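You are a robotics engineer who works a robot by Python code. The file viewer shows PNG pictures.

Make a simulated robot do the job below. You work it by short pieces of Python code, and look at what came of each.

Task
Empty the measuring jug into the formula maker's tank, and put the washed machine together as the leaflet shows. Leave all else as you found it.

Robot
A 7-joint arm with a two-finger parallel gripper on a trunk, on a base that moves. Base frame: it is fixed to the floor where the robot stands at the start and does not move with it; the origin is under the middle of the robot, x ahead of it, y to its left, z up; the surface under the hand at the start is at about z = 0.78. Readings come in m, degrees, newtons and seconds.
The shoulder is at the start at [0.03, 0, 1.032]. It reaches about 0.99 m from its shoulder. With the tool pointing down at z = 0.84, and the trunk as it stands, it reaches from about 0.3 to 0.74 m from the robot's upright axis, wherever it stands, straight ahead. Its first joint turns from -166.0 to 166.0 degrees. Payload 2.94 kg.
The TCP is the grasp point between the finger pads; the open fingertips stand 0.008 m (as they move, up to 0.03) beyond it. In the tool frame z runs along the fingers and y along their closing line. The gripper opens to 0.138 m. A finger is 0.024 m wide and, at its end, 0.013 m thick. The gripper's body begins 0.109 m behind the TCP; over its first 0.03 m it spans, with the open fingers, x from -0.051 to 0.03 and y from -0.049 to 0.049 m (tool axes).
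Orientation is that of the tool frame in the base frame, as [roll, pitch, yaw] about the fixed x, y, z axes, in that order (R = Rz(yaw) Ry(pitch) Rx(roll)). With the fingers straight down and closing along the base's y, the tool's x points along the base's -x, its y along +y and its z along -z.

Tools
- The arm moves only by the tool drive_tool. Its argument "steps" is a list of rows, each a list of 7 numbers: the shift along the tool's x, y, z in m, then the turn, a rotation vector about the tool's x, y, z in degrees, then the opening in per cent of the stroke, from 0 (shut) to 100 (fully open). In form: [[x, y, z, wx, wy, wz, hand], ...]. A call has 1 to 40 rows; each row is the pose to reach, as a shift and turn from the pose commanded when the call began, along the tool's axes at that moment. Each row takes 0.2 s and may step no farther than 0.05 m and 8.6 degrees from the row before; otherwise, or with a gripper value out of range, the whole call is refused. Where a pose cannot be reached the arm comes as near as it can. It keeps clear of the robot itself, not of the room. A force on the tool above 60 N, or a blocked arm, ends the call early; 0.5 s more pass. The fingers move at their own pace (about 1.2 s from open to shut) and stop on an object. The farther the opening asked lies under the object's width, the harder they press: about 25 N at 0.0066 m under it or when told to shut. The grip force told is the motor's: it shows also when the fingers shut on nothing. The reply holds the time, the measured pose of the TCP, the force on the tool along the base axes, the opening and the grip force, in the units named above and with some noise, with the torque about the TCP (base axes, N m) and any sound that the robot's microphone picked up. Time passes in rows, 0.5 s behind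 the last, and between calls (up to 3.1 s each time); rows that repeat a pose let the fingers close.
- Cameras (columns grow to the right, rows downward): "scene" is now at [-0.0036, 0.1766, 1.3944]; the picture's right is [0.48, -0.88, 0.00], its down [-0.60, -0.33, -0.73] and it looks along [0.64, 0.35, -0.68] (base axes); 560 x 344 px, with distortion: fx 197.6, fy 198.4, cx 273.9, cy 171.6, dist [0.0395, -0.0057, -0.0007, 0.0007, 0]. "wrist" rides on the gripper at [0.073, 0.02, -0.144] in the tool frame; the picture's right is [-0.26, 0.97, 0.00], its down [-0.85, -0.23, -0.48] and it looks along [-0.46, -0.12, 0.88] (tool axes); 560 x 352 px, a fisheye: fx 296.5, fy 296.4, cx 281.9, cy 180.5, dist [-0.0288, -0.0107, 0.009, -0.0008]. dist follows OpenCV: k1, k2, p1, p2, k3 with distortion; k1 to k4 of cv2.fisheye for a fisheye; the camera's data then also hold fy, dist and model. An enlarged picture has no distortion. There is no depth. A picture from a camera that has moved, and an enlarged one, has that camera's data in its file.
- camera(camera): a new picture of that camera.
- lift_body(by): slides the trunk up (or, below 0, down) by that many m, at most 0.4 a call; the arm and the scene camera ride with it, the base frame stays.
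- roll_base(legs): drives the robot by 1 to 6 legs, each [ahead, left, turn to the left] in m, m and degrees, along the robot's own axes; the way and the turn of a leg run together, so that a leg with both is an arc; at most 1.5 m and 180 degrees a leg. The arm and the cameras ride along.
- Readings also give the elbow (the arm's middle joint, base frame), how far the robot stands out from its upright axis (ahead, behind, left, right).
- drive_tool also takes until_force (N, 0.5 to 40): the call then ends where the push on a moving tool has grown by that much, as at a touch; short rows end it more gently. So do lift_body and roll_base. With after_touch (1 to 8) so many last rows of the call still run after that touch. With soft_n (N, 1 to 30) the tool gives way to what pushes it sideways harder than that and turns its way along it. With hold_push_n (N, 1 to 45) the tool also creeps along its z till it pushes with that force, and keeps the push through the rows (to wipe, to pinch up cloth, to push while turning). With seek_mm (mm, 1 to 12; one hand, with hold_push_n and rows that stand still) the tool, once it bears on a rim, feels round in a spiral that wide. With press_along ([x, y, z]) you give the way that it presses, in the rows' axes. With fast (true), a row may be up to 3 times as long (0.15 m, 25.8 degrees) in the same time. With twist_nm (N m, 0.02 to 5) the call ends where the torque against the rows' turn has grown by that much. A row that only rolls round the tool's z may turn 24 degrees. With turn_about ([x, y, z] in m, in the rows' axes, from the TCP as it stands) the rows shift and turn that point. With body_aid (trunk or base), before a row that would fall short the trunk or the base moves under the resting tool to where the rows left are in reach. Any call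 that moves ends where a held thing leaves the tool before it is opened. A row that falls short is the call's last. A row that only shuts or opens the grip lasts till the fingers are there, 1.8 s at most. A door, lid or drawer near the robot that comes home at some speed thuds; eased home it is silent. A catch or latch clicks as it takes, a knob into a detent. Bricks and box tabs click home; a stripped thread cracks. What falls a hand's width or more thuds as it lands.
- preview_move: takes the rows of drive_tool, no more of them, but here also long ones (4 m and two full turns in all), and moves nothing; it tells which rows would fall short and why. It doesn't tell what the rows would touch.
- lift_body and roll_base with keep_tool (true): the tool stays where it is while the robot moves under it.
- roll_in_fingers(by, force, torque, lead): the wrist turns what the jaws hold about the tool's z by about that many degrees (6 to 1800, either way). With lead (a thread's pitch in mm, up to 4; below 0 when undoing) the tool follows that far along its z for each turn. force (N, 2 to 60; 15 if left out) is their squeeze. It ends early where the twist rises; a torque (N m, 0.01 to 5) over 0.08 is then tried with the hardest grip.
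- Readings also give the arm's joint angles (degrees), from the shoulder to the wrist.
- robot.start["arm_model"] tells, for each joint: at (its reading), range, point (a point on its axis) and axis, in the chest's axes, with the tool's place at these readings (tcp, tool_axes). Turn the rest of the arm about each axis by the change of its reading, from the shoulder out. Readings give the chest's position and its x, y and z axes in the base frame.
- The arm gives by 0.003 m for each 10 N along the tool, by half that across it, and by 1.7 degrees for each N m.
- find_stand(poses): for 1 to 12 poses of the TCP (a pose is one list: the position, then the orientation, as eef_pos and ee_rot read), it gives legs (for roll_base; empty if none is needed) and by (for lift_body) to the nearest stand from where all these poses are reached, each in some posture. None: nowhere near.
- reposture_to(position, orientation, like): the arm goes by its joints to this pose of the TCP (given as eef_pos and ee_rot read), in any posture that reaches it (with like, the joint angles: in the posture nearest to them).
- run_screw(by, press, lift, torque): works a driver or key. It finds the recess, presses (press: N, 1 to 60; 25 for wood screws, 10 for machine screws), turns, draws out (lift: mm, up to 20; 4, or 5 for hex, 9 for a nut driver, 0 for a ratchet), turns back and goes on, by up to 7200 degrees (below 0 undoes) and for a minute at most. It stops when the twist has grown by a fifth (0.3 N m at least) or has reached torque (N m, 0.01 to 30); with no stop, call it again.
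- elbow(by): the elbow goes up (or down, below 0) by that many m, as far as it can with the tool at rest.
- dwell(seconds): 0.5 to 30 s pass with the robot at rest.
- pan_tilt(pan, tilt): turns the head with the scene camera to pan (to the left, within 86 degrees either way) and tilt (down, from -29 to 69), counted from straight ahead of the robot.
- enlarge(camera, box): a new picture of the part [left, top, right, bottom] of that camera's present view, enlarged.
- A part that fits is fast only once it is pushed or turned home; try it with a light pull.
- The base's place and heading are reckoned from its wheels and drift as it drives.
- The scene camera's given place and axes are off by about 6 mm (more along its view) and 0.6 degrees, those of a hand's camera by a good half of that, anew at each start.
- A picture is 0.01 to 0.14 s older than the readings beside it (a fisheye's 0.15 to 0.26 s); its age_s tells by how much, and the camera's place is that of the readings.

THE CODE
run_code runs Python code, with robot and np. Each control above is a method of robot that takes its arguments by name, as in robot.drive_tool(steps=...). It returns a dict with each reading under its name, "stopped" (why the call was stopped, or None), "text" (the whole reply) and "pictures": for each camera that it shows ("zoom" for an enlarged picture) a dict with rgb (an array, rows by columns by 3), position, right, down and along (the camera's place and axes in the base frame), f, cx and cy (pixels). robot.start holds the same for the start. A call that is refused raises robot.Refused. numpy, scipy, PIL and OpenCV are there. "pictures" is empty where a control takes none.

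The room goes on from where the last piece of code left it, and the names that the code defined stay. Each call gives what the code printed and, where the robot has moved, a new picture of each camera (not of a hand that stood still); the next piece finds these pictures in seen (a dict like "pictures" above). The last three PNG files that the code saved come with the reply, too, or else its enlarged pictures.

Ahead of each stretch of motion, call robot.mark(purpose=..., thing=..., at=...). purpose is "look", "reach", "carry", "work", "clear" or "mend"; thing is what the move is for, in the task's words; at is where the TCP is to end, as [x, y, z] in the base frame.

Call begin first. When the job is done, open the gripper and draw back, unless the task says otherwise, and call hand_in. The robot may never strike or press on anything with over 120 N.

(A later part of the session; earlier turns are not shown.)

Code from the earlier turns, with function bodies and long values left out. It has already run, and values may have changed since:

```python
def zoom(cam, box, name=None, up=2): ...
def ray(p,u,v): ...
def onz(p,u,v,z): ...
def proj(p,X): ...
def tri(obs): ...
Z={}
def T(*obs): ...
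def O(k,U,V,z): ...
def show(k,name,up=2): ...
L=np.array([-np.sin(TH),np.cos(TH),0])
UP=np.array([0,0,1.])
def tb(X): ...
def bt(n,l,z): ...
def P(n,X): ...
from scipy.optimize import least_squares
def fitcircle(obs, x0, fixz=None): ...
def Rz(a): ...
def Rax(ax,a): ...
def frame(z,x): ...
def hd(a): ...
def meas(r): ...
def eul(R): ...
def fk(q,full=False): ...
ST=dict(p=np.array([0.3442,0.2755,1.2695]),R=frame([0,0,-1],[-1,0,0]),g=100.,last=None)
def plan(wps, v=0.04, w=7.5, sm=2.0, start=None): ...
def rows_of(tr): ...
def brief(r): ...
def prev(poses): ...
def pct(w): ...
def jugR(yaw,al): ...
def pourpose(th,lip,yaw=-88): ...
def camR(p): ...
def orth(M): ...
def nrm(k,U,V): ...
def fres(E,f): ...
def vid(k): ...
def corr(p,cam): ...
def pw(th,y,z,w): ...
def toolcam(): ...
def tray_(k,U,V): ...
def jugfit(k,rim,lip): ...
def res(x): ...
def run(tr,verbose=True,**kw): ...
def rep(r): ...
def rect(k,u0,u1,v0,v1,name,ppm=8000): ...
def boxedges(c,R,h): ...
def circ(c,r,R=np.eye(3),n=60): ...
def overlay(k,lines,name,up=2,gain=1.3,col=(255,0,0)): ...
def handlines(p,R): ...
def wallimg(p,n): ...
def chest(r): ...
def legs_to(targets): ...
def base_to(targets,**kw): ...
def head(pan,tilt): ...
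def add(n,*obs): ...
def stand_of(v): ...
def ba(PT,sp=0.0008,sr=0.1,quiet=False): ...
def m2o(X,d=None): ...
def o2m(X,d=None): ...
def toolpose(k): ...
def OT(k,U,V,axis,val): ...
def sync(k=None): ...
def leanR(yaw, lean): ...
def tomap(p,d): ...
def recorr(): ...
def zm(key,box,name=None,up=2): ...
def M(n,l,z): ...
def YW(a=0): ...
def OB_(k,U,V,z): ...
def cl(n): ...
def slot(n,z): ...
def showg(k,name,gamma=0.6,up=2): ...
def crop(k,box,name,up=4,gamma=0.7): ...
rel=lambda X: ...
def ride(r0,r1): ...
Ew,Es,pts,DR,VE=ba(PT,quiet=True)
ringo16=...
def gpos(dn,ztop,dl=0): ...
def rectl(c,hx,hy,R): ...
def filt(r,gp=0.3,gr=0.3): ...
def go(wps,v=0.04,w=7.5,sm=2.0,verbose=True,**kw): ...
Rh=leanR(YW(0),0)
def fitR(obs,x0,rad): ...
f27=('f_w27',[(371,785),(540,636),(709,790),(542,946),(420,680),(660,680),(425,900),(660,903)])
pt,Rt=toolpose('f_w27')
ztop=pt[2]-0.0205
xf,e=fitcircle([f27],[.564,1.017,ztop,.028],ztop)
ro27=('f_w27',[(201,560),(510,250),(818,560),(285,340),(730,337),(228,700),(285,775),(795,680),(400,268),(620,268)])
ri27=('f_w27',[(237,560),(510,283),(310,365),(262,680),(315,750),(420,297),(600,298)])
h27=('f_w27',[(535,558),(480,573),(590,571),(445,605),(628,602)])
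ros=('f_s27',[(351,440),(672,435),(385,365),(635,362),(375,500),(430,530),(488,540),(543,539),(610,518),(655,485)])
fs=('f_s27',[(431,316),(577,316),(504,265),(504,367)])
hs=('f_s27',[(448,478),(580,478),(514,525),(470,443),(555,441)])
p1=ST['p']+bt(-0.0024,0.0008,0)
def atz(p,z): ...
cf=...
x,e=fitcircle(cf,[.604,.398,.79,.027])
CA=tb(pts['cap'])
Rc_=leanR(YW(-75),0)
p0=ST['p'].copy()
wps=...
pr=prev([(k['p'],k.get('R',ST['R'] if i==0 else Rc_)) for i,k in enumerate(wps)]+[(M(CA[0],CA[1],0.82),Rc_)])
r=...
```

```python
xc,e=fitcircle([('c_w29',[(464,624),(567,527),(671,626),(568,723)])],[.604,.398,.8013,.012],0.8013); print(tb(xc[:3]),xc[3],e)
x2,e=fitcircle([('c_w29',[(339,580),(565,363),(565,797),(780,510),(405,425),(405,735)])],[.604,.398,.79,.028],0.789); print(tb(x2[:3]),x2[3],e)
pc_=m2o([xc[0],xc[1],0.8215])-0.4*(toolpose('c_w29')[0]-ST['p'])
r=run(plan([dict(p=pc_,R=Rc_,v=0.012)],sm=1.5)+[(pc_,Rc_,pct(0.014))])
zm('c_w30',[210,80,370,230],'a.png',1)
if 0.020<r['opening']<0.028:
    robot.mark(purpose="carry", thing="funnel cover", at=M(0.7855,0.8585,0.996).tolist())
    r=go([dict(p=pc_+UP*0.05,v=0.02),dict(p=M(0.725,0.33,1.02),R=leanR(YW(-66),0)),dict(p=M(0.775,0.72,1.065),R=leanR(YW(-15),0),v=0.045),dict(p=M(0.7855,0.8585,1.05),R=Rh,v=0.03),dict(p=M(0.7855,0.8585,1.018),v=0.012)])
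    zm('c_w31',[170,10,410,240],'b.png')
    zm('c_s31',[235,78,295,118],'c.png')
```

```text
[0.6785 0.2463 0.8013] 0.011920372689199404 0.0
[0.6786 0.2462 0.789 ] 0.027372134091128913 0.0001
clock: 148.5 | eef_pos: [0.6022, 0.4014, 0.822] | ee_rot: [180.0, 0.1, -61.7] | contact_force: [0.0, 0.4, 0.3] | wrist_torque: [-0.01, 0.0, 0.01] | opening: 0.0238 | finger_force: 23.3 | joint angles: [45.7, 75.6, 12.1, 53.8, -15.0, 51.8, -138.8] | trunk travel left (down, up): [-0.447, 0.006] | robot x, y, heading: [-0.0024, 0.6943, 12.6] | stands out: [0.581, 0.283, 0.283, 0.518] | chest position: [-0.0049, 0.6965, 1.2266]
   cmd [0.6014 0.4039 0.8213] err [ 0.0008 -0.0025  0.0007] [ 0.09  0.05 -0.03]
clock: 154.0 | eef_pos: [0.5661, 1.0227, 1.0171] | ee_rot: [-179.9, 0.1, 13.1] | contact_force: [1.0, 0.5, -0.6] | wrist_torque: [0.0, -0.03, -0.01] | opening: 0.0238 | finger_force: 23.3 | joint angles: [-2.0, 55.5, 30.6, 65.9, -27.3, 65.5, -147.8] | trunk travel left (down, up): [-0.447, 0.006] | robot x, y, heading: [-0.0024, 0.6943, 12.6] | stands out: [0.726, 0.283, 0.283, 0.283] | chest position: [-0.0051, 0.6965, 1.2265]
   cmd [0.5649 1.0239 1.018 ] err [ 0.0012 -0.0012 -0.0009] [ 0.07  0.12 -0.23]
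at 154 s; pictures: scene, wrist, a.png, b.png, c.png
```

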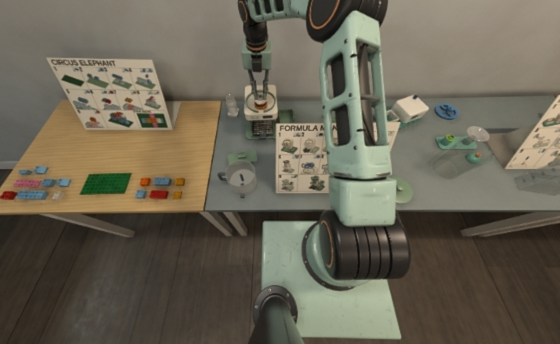

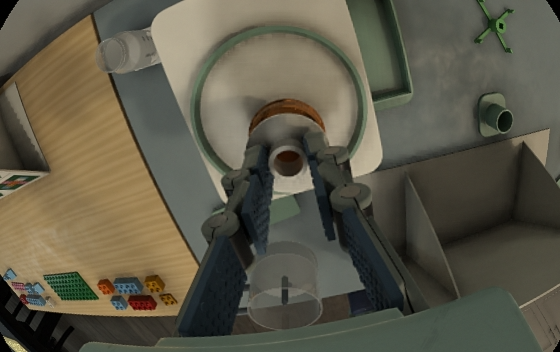

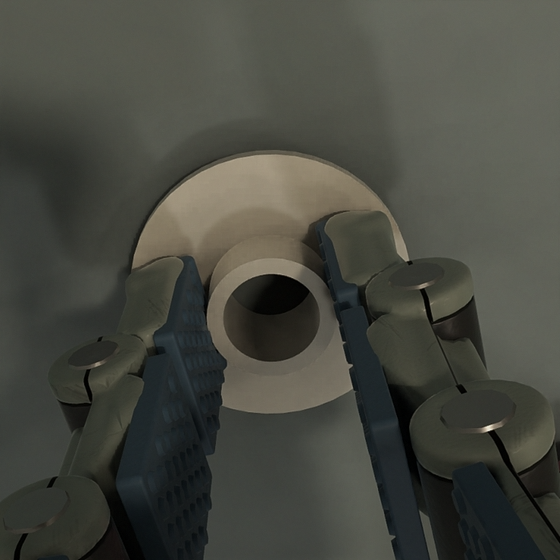

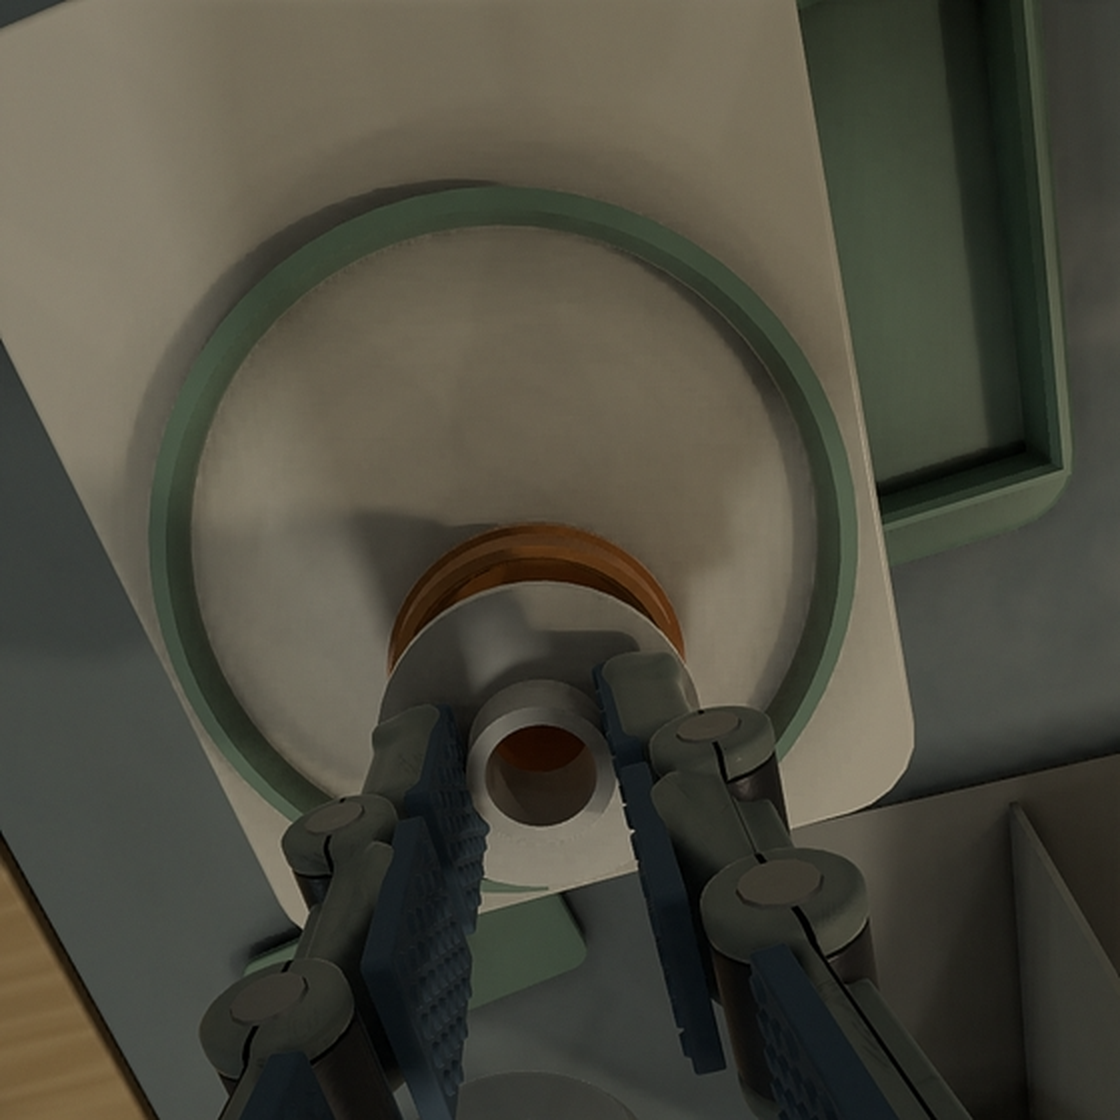

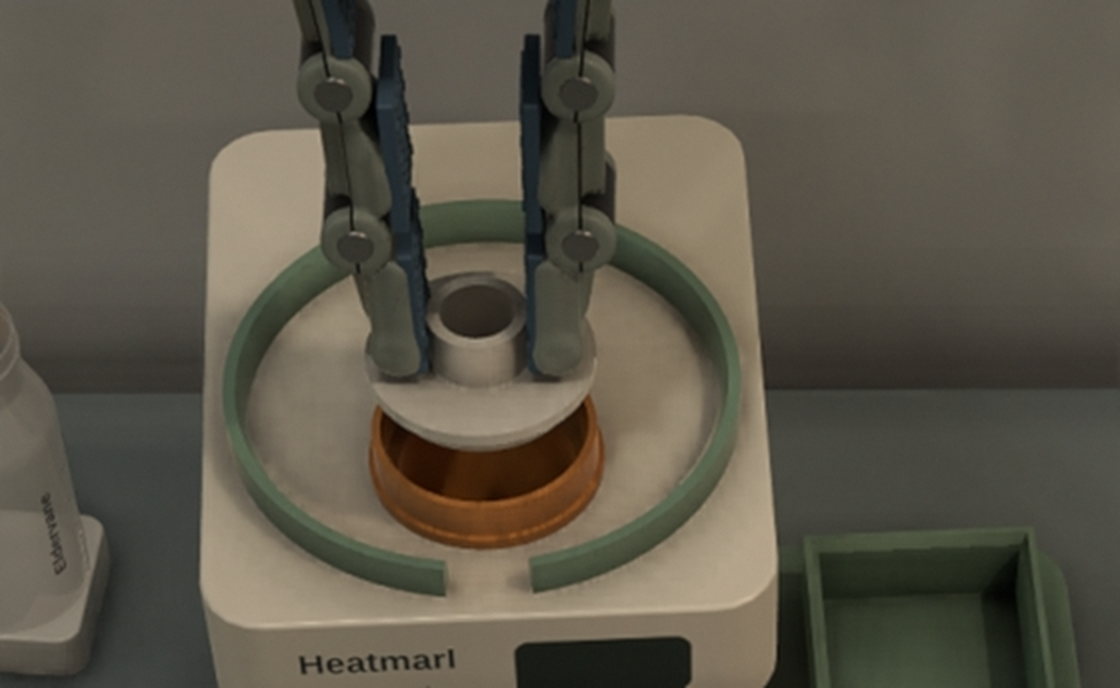

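```python
def fitC(obs,z,rad):
    rs=[(ray(Z[k],U/2,V/2)) for k,pp in obs for U,V in pp]; Q=np.array([(o+d*(z-o[2])/d[2])[:2] for o,d in rs])
    best=min((least_squares(lambda x:np.linalg.norm(Q-x,axis=1)-rad,Q.mean(0)+dd) for dd in ([0.01,0],[-0.01,0],[0,0.01],[0,-0.01])),key=lambda s:s.cost)
    return tb(np.r_[best.x,z]),round(float(np.sqrt(np.mean(best.fun**2))),5)
pt,Rt=toolpose('c_w31'); zc=pt[2]-0.0207
capc=OB_('c_w31',541,776,zc); print('cap',capc,'tcp',tb(o2m(pt)),'scene',OB_('c_s31',477,311,zc))
print('ring',fitC([('c_w31',[(149,540),(505,187),(857,540),(245,295),(755,287),(178,690),(260,808),(830,682)])],.959,.0644))
fc=fitC([('c_w31',[(538,522),(440,558),(392,650),(632,553),(684,650)])],.951,.0285); print('funnel flange',fc)
print('funnel s',fitC([('c_s31',[(371,428),(597,425),(485,513),(410,488),(562,487)])],.961,.0274))
print('cap flange s',fitC([('c_s31',[(365,355),(597,360),(482,438),(405,416),(560,416)])],zc-0.0123,.0274))
```

```text
cap [0.783  0.8577 0.9964] tcp [0.7844 0.8576 1.0171] scene [0.7864 0.8576 0.9964]
ring (array([0.8024, 0.8592, 0.959 ]), 0.00057)
funnel flange (array([0.7845, 0.8572, 0.951 ]), 5e-05)
funnel s (array([0.7862, 0.8578, 0.961 ]), 0.00056)
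cap flange s (array([0.7858, 0.857 , 0.9841]), 0.00038)
at 154 s; pictures: none, as the robot has not moved
```

```python
p1=ST['p']+bt(0.0008,-0.0003,0)
r=go([dict(p=atz(p1,1.005),v=0.005),dict(p=atz(p1,0.987),v=0.002)],sm=0,until_force=14)
print(tb(o2m(meas(r)[0])))
zm('c_s32',[240,85,285,115],'c.png')
zm('c_w32',[210,80,370,230],'a.png',1)
```

```text
clock: 156.9 | eef_pos: [0.5679, 1.0249, 0.9959] | ee_rot: [-179.8, 0.1, 13.1] | contact_force: [-1.1, 1.3, 1.9] | wrist_torque: [0.01, 0.08, 0.01] | opening: 0.0238 | finger_force: 23.1 | joint angles: [-2.2, 57.1, 30.1, 66.2, -27.8, 63.6, -147.5] | trunk travel left (down, up): [-0.447, 0.006] | robot x, y, heading: [-0.0024, 0.6943, 12.6] | stands out: [0.727, 0.283, 0.283, 0.283] | chest position: [-0.0053, 0.6965, 1.2264] | heard: snap | stopped in row 12: the force on the tool changed by as much as was asked; the commanded pose now lies on the row's line, as far along as the tool got
   cmd [0.5661 1.0235 0.9959] err [0.0018 0.0014 0.    ] [ 0.15  0.11 -0.17]
[0.7886 0.8588 0.9959]
at 157 s; pictures: scene, wrist, c.png, a.png
```

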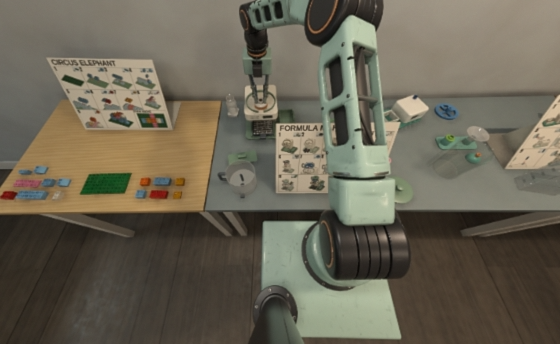

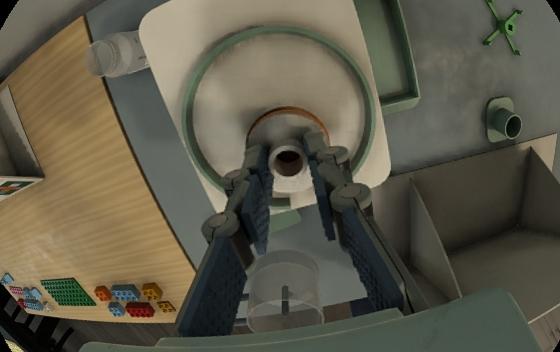

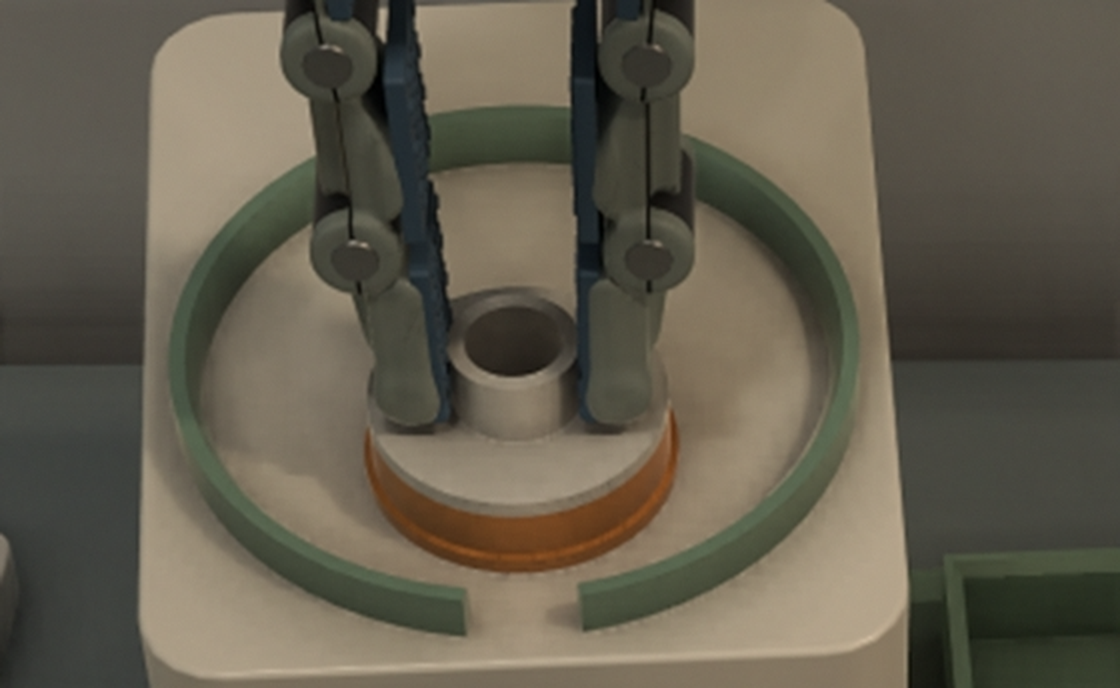

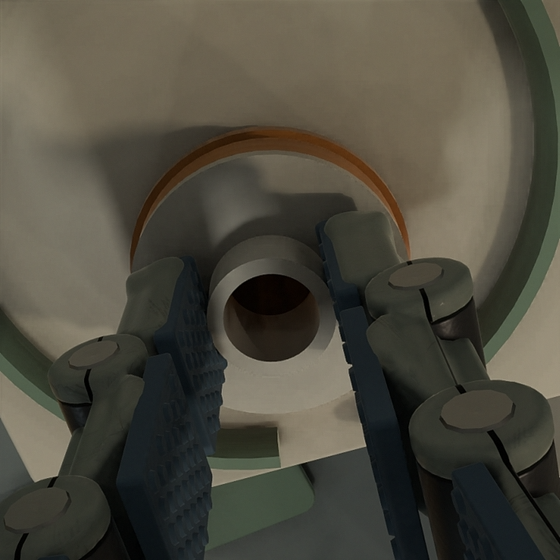

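```python
ph=ST['p'].copy()
robot.mark(purpose="work", thing="funnel cover", at=ph.tolist())
r=go([dict(p=ph+UP*0.004)],v=0.001,sm=0,until_force=4)
zm('c_s33',[240,85,285,115],'c.png')
```

```text
clock: 158.0 | eef_pos: [0.5664, 1.0237, 1.0013] | ee_rot: [-179.8, 0.3, 13.2] | contact_force: [-2.8, 1.2, -1.0] | wrist_torque: [0.1, 0.1, -0.02] | opening: 0.0238 | finger_force: 23.3 | joint angles: [-2.0, 56.9, 30.3, 66.0, -27.6, 64.1, -147.8] | trunk travel left (down, up): [-0.447, 0.006] | robot x, y, heading: [-0.0025, 0.6943, 12.6] | stands out: [0.727, 0.283, 0.283, 0.283] | chest position: [-0.0052, 0.6967, 1.2265]
   cmd [0.5661 1.0235 0.9999] err [0.0003 0.0002 0.0014] [ 0.11  0.31 -0.07]
at 158 s; pictures: scene, wrist, c.png
```

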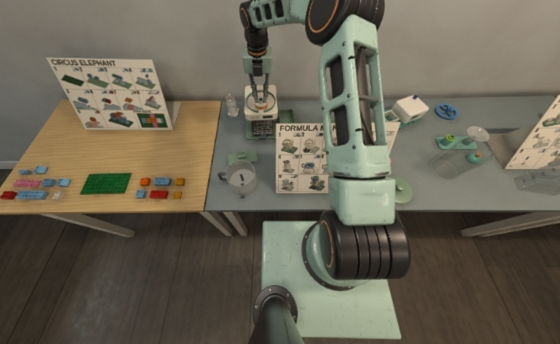

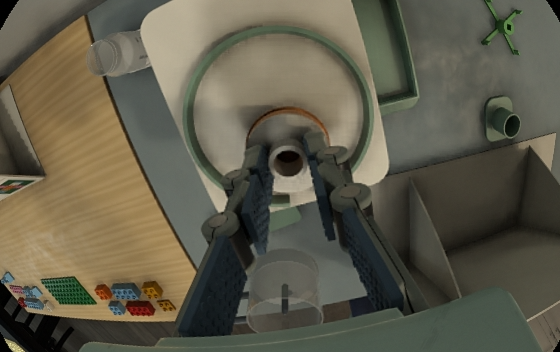

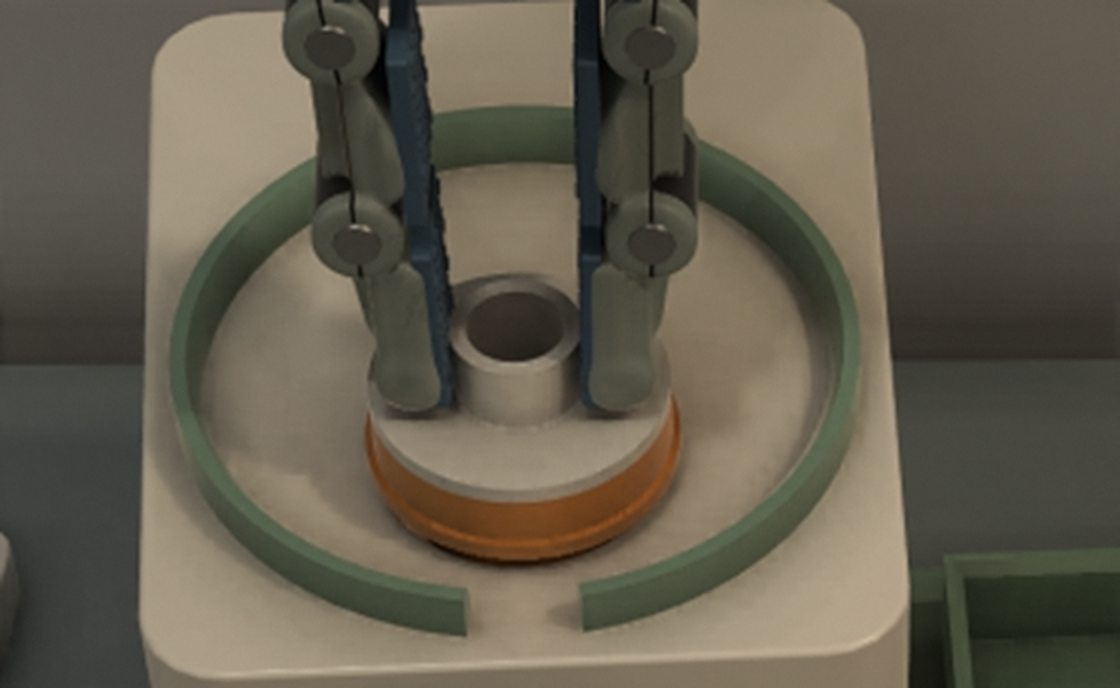

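```python
r=go([dict(p=ph-UP*0.008+L*0.0005)],v=0.002,sm=0,until_force=20)
zm('c_s34',[240,85,285,115],'c.png',1)
zm('cont_s34',[213,155,268,200],'b.png')
cr27=('cont_w27',[(262,770),(615,524),(970,765),(615,1008),(370,592),(860,592),(370,937),(862,935)])
cr11=('cont_s11',[(440,179),(330,207),(260,280),(234,365),(265,455),(340,508),(420,521),(520,495),(600,420),(624,330),(590,245),(520,195)])
x,e=fitcircle([cr27,cr11],[.266,1.027,.89,.06]); print('cont rim',tb(x[:3]),x[3],e)
print('bottom',fitC([('cont_w27',[(615,101),(470,131),(370,207),(770,137),(860,207)])],.781,x[3]))
P('shaft tip',T(('cont_w27',614,720),('cont_s11',437,361),('leaf_s0',85,348)))
P('outlet',T(('cont_w27',643,526),('cont_s11',456,508)))
print('key',OB_('cont_s11',452,650,.791),'handle',OB_('cont_s11',131,364,.87))
```

```text
clock: 159.7 | eef_pos: [0.5665, 1.0247, 0.9973] | ee_rot: [-179.7, -0.1, 13.1] | contact_force: [-1.6, 0.0, 14.4] | wrist_torque: [-0.01, 0.1, 0.01] | opening: 0.0238 | finger_force: 23.0 | joint angles: [-2.3, 57.2, 30.0, 66.3, -27.9, 63.3, -147.4] | trunk travel left (down, up): [-0.447, 0.006] | robot x, y, heading: [-0.0024, 0.6943, 12.6] | stands out: [0.726, 0.283, 0.283, 0.283] | chest position: [-0.006, 0.6945, 1.2271]
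   cmd [0.566  1.024  0.9879] err [0.0005 0.0007 0.0094] [ 0.3  -0.06 -0.17]
cont rim [0.496  0.9366 0.8853] 0.05776794737206934 0.00049
bottom (array([0.495, 0.937, 0.781]), 0.00036)
shaft tip [0.265  1.026  0.8726] tb [0.4972 0.9358 0.8726] [0.002, 0.0001, 0.0019]
outlet [0.2445 1.0216 0.8131] tb [0.4762 0.9363 0.8131] [0.0002, 0.0002]
key [0.4367 0.937  0.791 ] handle [0.4963 1.0287 0.87  ]
at 160 s; pictures: scene, wrist, c.png, b.png
```

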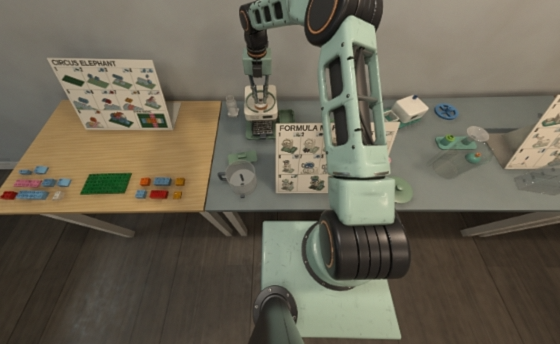

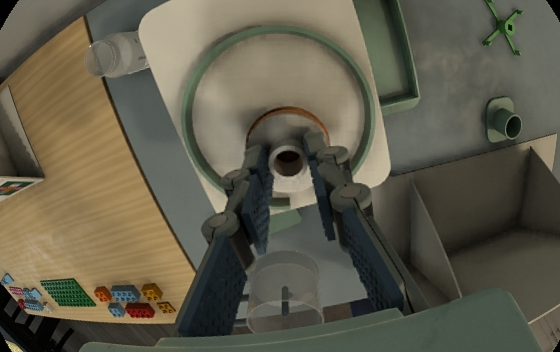

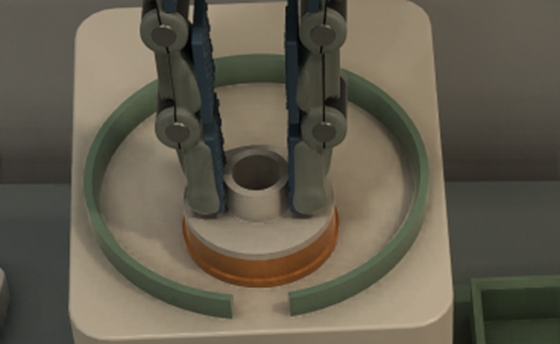

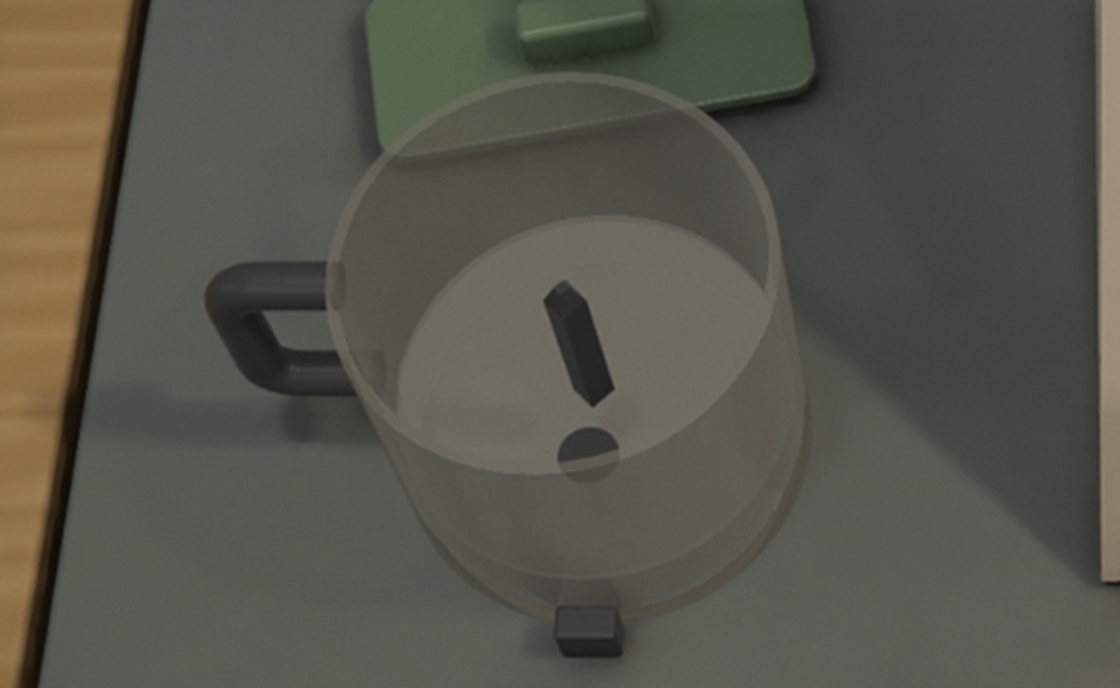

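```python
CO=np.array([0.496,0.9366]); Rk=leanR(YW(-90),0)
ST['p']=ST['p']+UP*0.003
p0=ST['p']+UP*0.005
wps=[dict(p=p0+UP*0.04,v=0.018),dict(p=M(0.66,0.925,1.04),R=leanR(YW(-45),0),g=pct(0.07)),dict(p=M(CO[0]+0.01,CO[1]+0.005,1.0),R=Rk,g=100),dict(p=M(CO[0],CO[1],0.925),v=0.02)]
robot.mark(purpose="clear", thing="funnel cover", at=(p0+UP*0.04).tolist())
r=run([(p0,ST['R'],ST['g']),(p0,ST['R'],pct(0.036))],verbose=False)
robot.mark(purpose="reach", thing="powder container", at=M(CO[0],CO[1],0.875).tolist())
r=go(wps); print(tb(r['elbow']))
zm('k_w35',[150,0,430,270],'a.png')
```

```text
clock: 165.1 | eef_pos: [0.2665, 1.0313, 0.9218] | ee_rot: [180.0, 0.0, -76.6] | contact_force: [0.6, -1.1, -0.5] | wrist_torque: [-0.03, -0.01, 0.01] | opening: 0.1375 | finger_force: 0.0 | joint angles: [-32.3, 36.0, 10.2, 120.8, -14.7, 24.3, -36.7] | trunk travel left (down, up): [-0.447, 0.006] | robot x, y, heading: [-0.0024, 0.6943, 12.6] | stands out: [0.431, 0.283, 0.322, 0.283] | chest position: [-0.0047, 0.6966, 1.2277]
   cmd [0.2652 1.0331 0.925 ] err [ 0.0013 -0.0018 -0.0032] [-0.    0.    0.07]
[0.391  0.8077 1.4968]
at 165 s; pictures: scene, wrist, a.png
```

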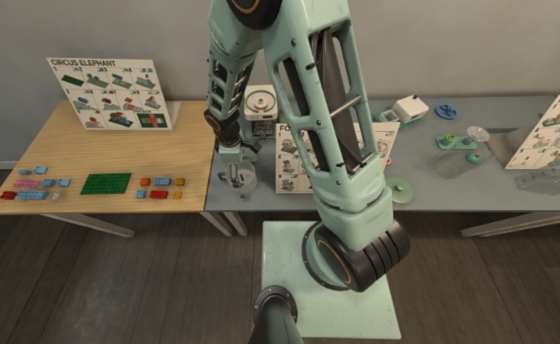

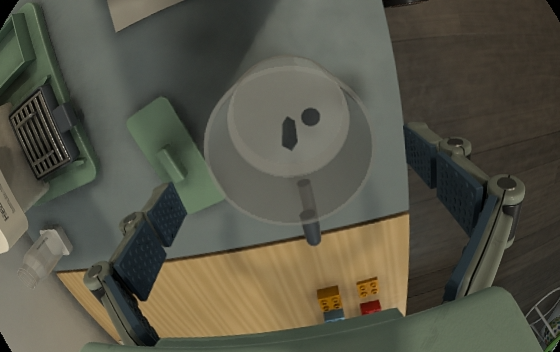

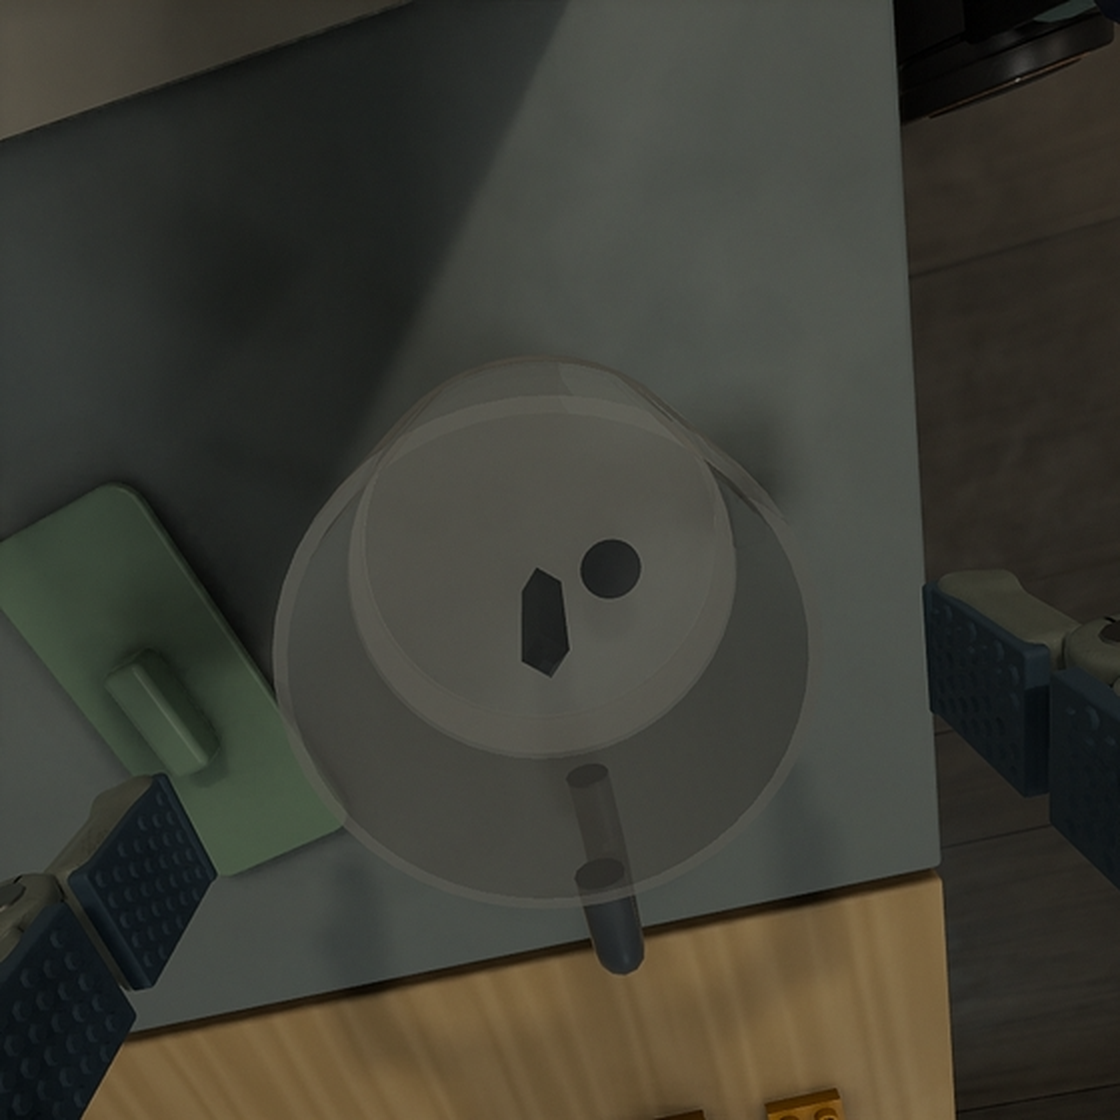

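```python
ST['p']=ST['p']-UP*0.002
xk,e=fitcircle([('k_w35',[(273,660),(540,395),(809,655),(545,908),(352,473),(730,470),(352,835),(732,833)])],[.266,1.027,.885,.058],0.885); print(tb(xk[:3]),xk[3],e)
hdl=OB_('k_w35',625,965,0.87); out=OB_('k_w35',611,569,.813); ck=tb(xk[:3])
cy=np.degrees(np.arctan2(hdl[1]-ck[1],hdl[0]-ck[0]))-90; print('handle yaw',cy,'outlet',out,'key',OB_('cont_s34',587,617,.791),'rim s',fitC([('cont_s34',[(327,290),(780,250),(570,72),(540,475)])],.885,.0578))
zm('tl_w35',[115,85,235,215])
pk=m2o([xk[0],xk[1],0.874])-0.4*(toolpose('k_w35')[0]-ST['p'])
r=run(plan([dict(p=pk,R=Rk,v=0.013)],sm=1.5)+[(pk,Rk,pct(0.105))])
zm('k_w36',[150,0,430,300],'a.png',1)
RI=np.array([0.8048,0.8596])
Rk2=leanR(YW(-90+2.4-cy),0)
if 0.111<r['opening']<0.119 and abs(cy)<4:
    robot.mark(purpose="carry", thing="powder container", at=M(RI[0],RI[1],1.042).tolist())
    r=go([dict(p=pk+UP*0.04,v=0.015),dict(p=M(0.58,0.935,1.07),v=0.03),dict(p=M(0.70,0.90,1.105),R=Rk2,v=0.03),dict(p=M(RI[0],RI[1],1.10),v=0.025),dict(p=M(RI[0],RI[1],1.062),v=0.01)])
    zm('k_w37',[180,10,400,220],'b.png')
    zm('k_s37',[230,62,300,120],'c.png')
```

```text
[0.4972 0.9394 0.885 ] 0.05721929643034123 0.0005
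handle yaw 0.17166898580825318 outlet [0.4759 0.9396 0.813 ] key [0.4367 0.9374 0.791 ] rim s (array([0.4956, 0.9363, 0.885 ]), 0.00025)
clock: 167.3 | eef_pos: [0.2657, 1.0372, 0.8754] | ee_rot: [180.0, -0.1, -76.6] | contact_force: [0.1, 0.1, 0.4] | wrist_torque: [-0.02, -0.02, 0.01] | opening: 0.1157 | finger_force: 24.8 | joint angles: [-34.9, 43.0, 7.7, 118.9, -16.4, 19.1, -34.6] | trunk travel left (down, up): [-0.447, 0.006] | robot x, y, heading: [-0.0024, 0.6943, 12.6] | stands out: [0.42, 0.283, 0.326, 0.283] | chest position: [-0.0047, 0.6966, 1.2277]
   cmd [0.2655 1.0357 0.874 ] err [0.0002 0.0015 0.0014] [-0.1  -0.02  0.07]
clock: 172.4 | eef_pos: [0.5849, 1.0302, 1.0629] | ee_rot: [179.7, -0.2, -74.5] | contact_force: [0.3, -0.3, -1.6] | wrist_torque: [-0.02, -0.01, -0.03] | opening: 0.1157 | finger_force: 24.7 | joint angles: [-12.0, 53.4, 12.0, 56.2, -10.3, 71.5, -70.2] | trunk travel left (down, up): [-0.447, 0.006] | robot x, y, heading: [-0.0024, 0.6943, 12.6] | stands out: [0.73, 0.283, 0.283, 0.283] | chest position: [-0.0042, 0.6968, 1.2279]
   cmd [0.5835 1.0294 1.062 ] err [0.0014 0.0008 0.0009] [-0.27  0.24 -0.06]
at 172 s; pictures: scene, wrist, a.png, b.png, c.png
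```

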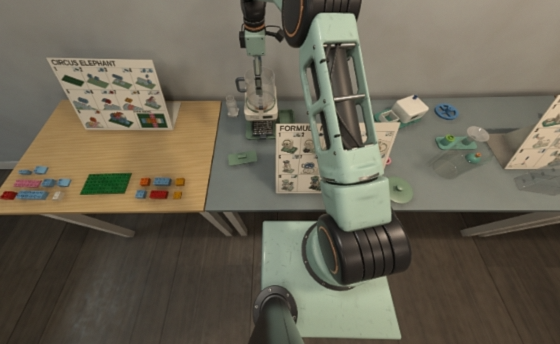

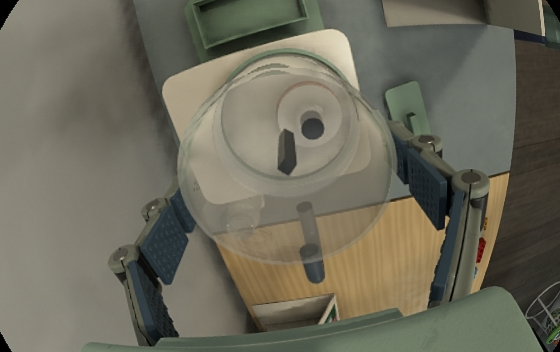

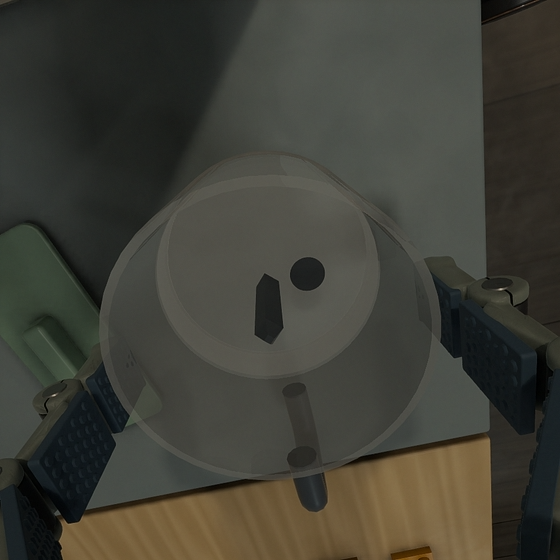

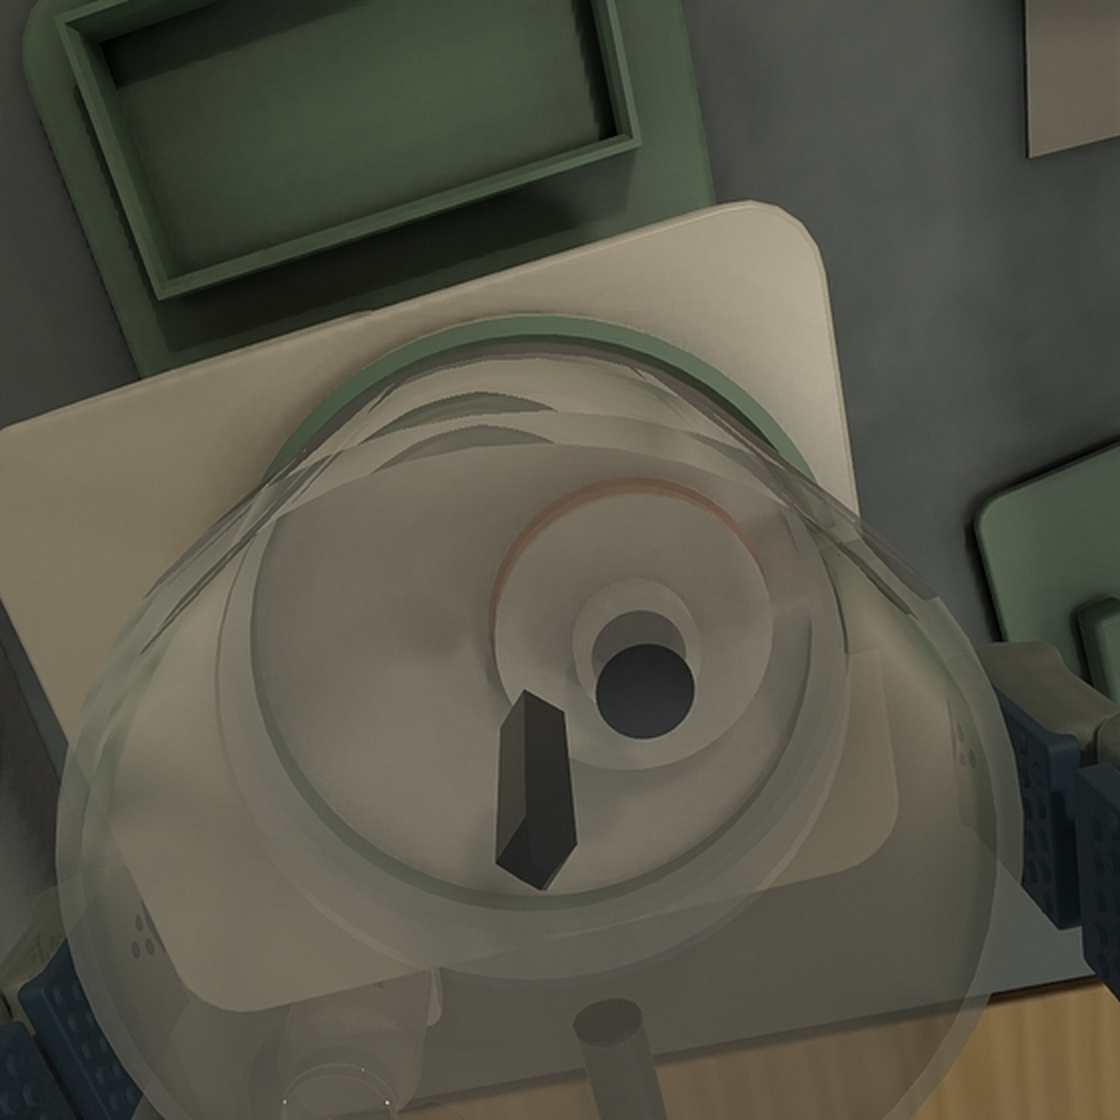

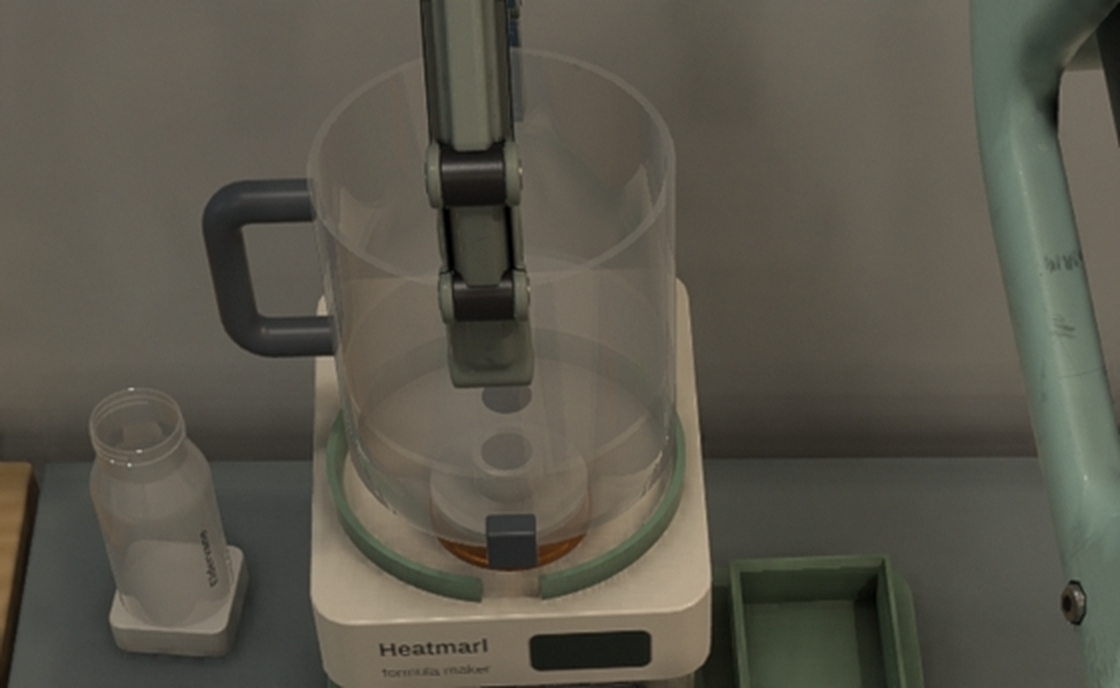

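```python
pt,Rt=toolpose('k_w37'); zb=pt[2]-0.094
print('tcp',tb(o2m(pt)))
print('ring w',fitC([('k_w37',[(530,313),(420,337),(330,398),(270,472),(640,330),(730,382),(805,468),(540,911),(400,878),(690,870)])],.959,.0644))
print('bottom w',fitC([('k_w37',[(530,338),(440,356),(370,396),(620,351),(700,393)])],zb,.0578))
print('rim w',fitC([('k_w37',[(55,860),(1021,830),(540,411),(110,655),(965,640),(100,1060),(975,1060)])],zb+0.104,.0578))
print('outlet',OB_('k_w37',645,691,zb+0.032),'cap',OB_('k_w37',638,657,0.975))
print('ring s',fitC([('k_s37',[(327,470),(686,460),(345,520),(400,565),(480,582),(542,580),(610,562),(665,515)])],.959,.0644))
print('bottom s',fitC([('k_s37',[(365,485),(410,525),(470,545),(560,543),(620,520),(660,478)])],zb,.0578))
print('rim s',fitC([('k_s37',[(307,175),(677,165),(530,49),(400,65),(420,277),(560,277)])],zb+0.104,.0578))
print('key',OB_('k_s37',488,569,zb),OB_('k_s37',537,568,zb),'notch',OB_('k_s37',481,582,.959),OB_('k_s37',541,580,.959))
print('outlet s',OB_('k_s37',507,395,zb+0.032),'cap',OB_('k_s37',506,451,.975))
```

```text
tcp [0.8057 0.8608 1.0627]
ring w (array([0.8041, 0.8591, 0.959 ]), 0.00355)
bottom w (array([0.8047, 0.8587, 0.9687]), 0.00046)
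rim w (array([0.8061, 0.8598, 1.0727]), 0.00107)
outlet [0.7857 0.8576 1.0007] cap [0.785  0.8595 0.975 ]
ring s (array([0.8053, 0.859 , 0.959 ]), 0.00071)
bottom s (array([0.8058, 0.856 , 0.9687]), 0.00038)
rim s (array([0.8074, 0.8564, 1.0727]), 0.00074)
key [0.7388 0.8632 0.9687] [0.739  0.8466 0.9687] notch [0.7424 0.8664 0.959 ] [0.7432 0.8458 0.959 ]
outlet s [0.7858 0.8559 1.0007] cap [0.7877 0.8578 0.975 ]
at 172 s; pictures: none, as the robot has not moved
```

```python
p1=ST['p']+bt(-0.0004,0.0016,0)
r=go([dict(p=atz(p1,1.056),v=0.003),dict(p=atz(p1,1.030),v=0.002)],sm=0,until_force=14)
print(tb(o2m(meas(r)[0])))
zm('k_s38',[230,66,300,124],'c.png')
zm('k_w38',[180,10,400,220],'b.png',1)
```

```text
clock: 175.8 | eef_pos: [0.5841, 1.0323, 1.0446] | ee_rot: [-179.9, -0.2, -74.4] | contact_force: [-0.2, 0.8, 0.4] | wrist_torque: [0.08, -0.1, 0.0] | opening: 0.1157 | finger_force: 24.8 | joint angles: [-12.1, 54.1, 12.0, 57.9, -10.5, 68.9, -69.8] | trunk travel left (down, up): [-0.448, 0.006] | robot x, y, heading: [-0.0024, 0.6943, 12.6] | stands out: [0.729, 0.283, 0.283, 0.283] | chest position: [-0.0044, 0.6967, 1.2277] | stopped in row 14: the force on the tool changed by as much as was asked; the commanded pose now lies on the row's line, as far along as the tool got
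   cmd [0.5831 1.0311 1.0446] err [0.001  0.0012 0.    ] [-0.1  -0.21  0.06]
[0.8061 0.8623 1.0446]
at 176 s; pictures: scene, wrist, c.png, b.png
```

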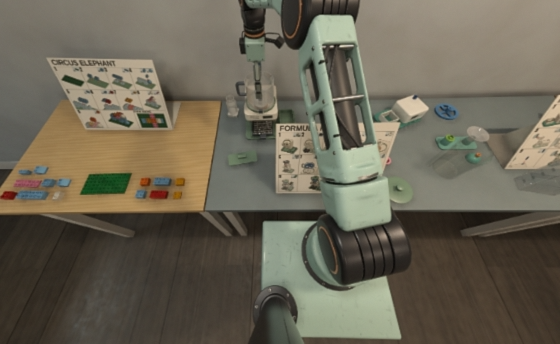

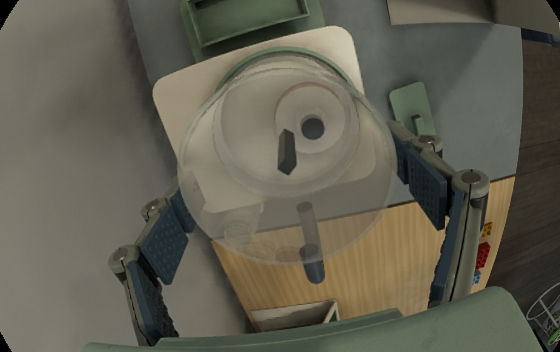

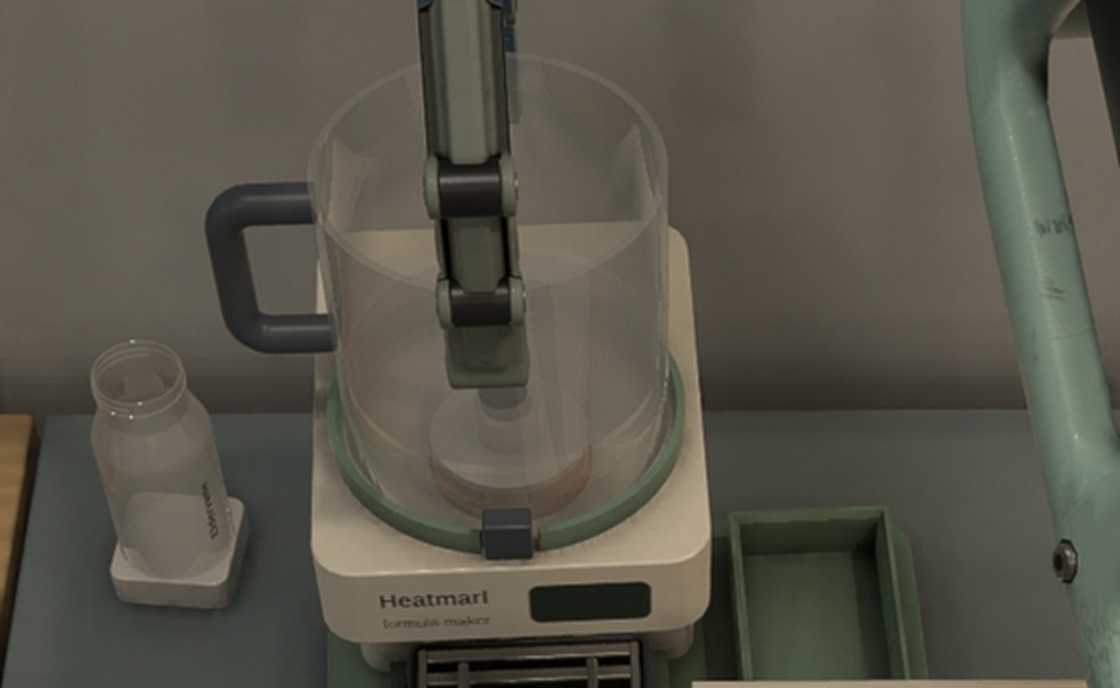

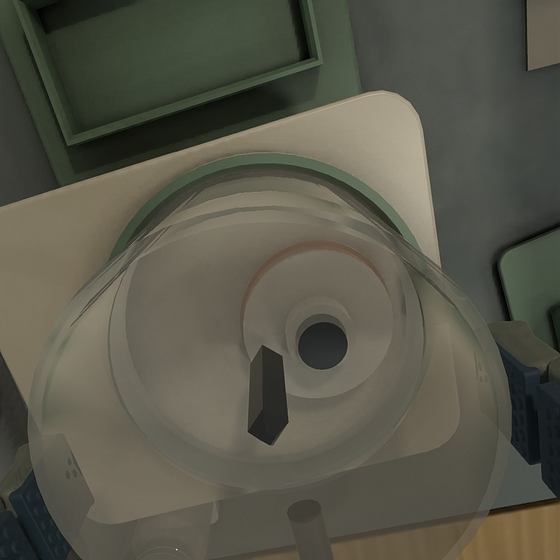

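```python
zm('key_s38',[248,103,276,121]); showg('key_s38','a.png',0.8)
overlay('key_s38',[circ(bt(0.8053,0.859,z),0.0644,n=200) for z in (0.949,0.959)],'b.png')
```

```text
at 176 s; pictures: a.png, b.png
```

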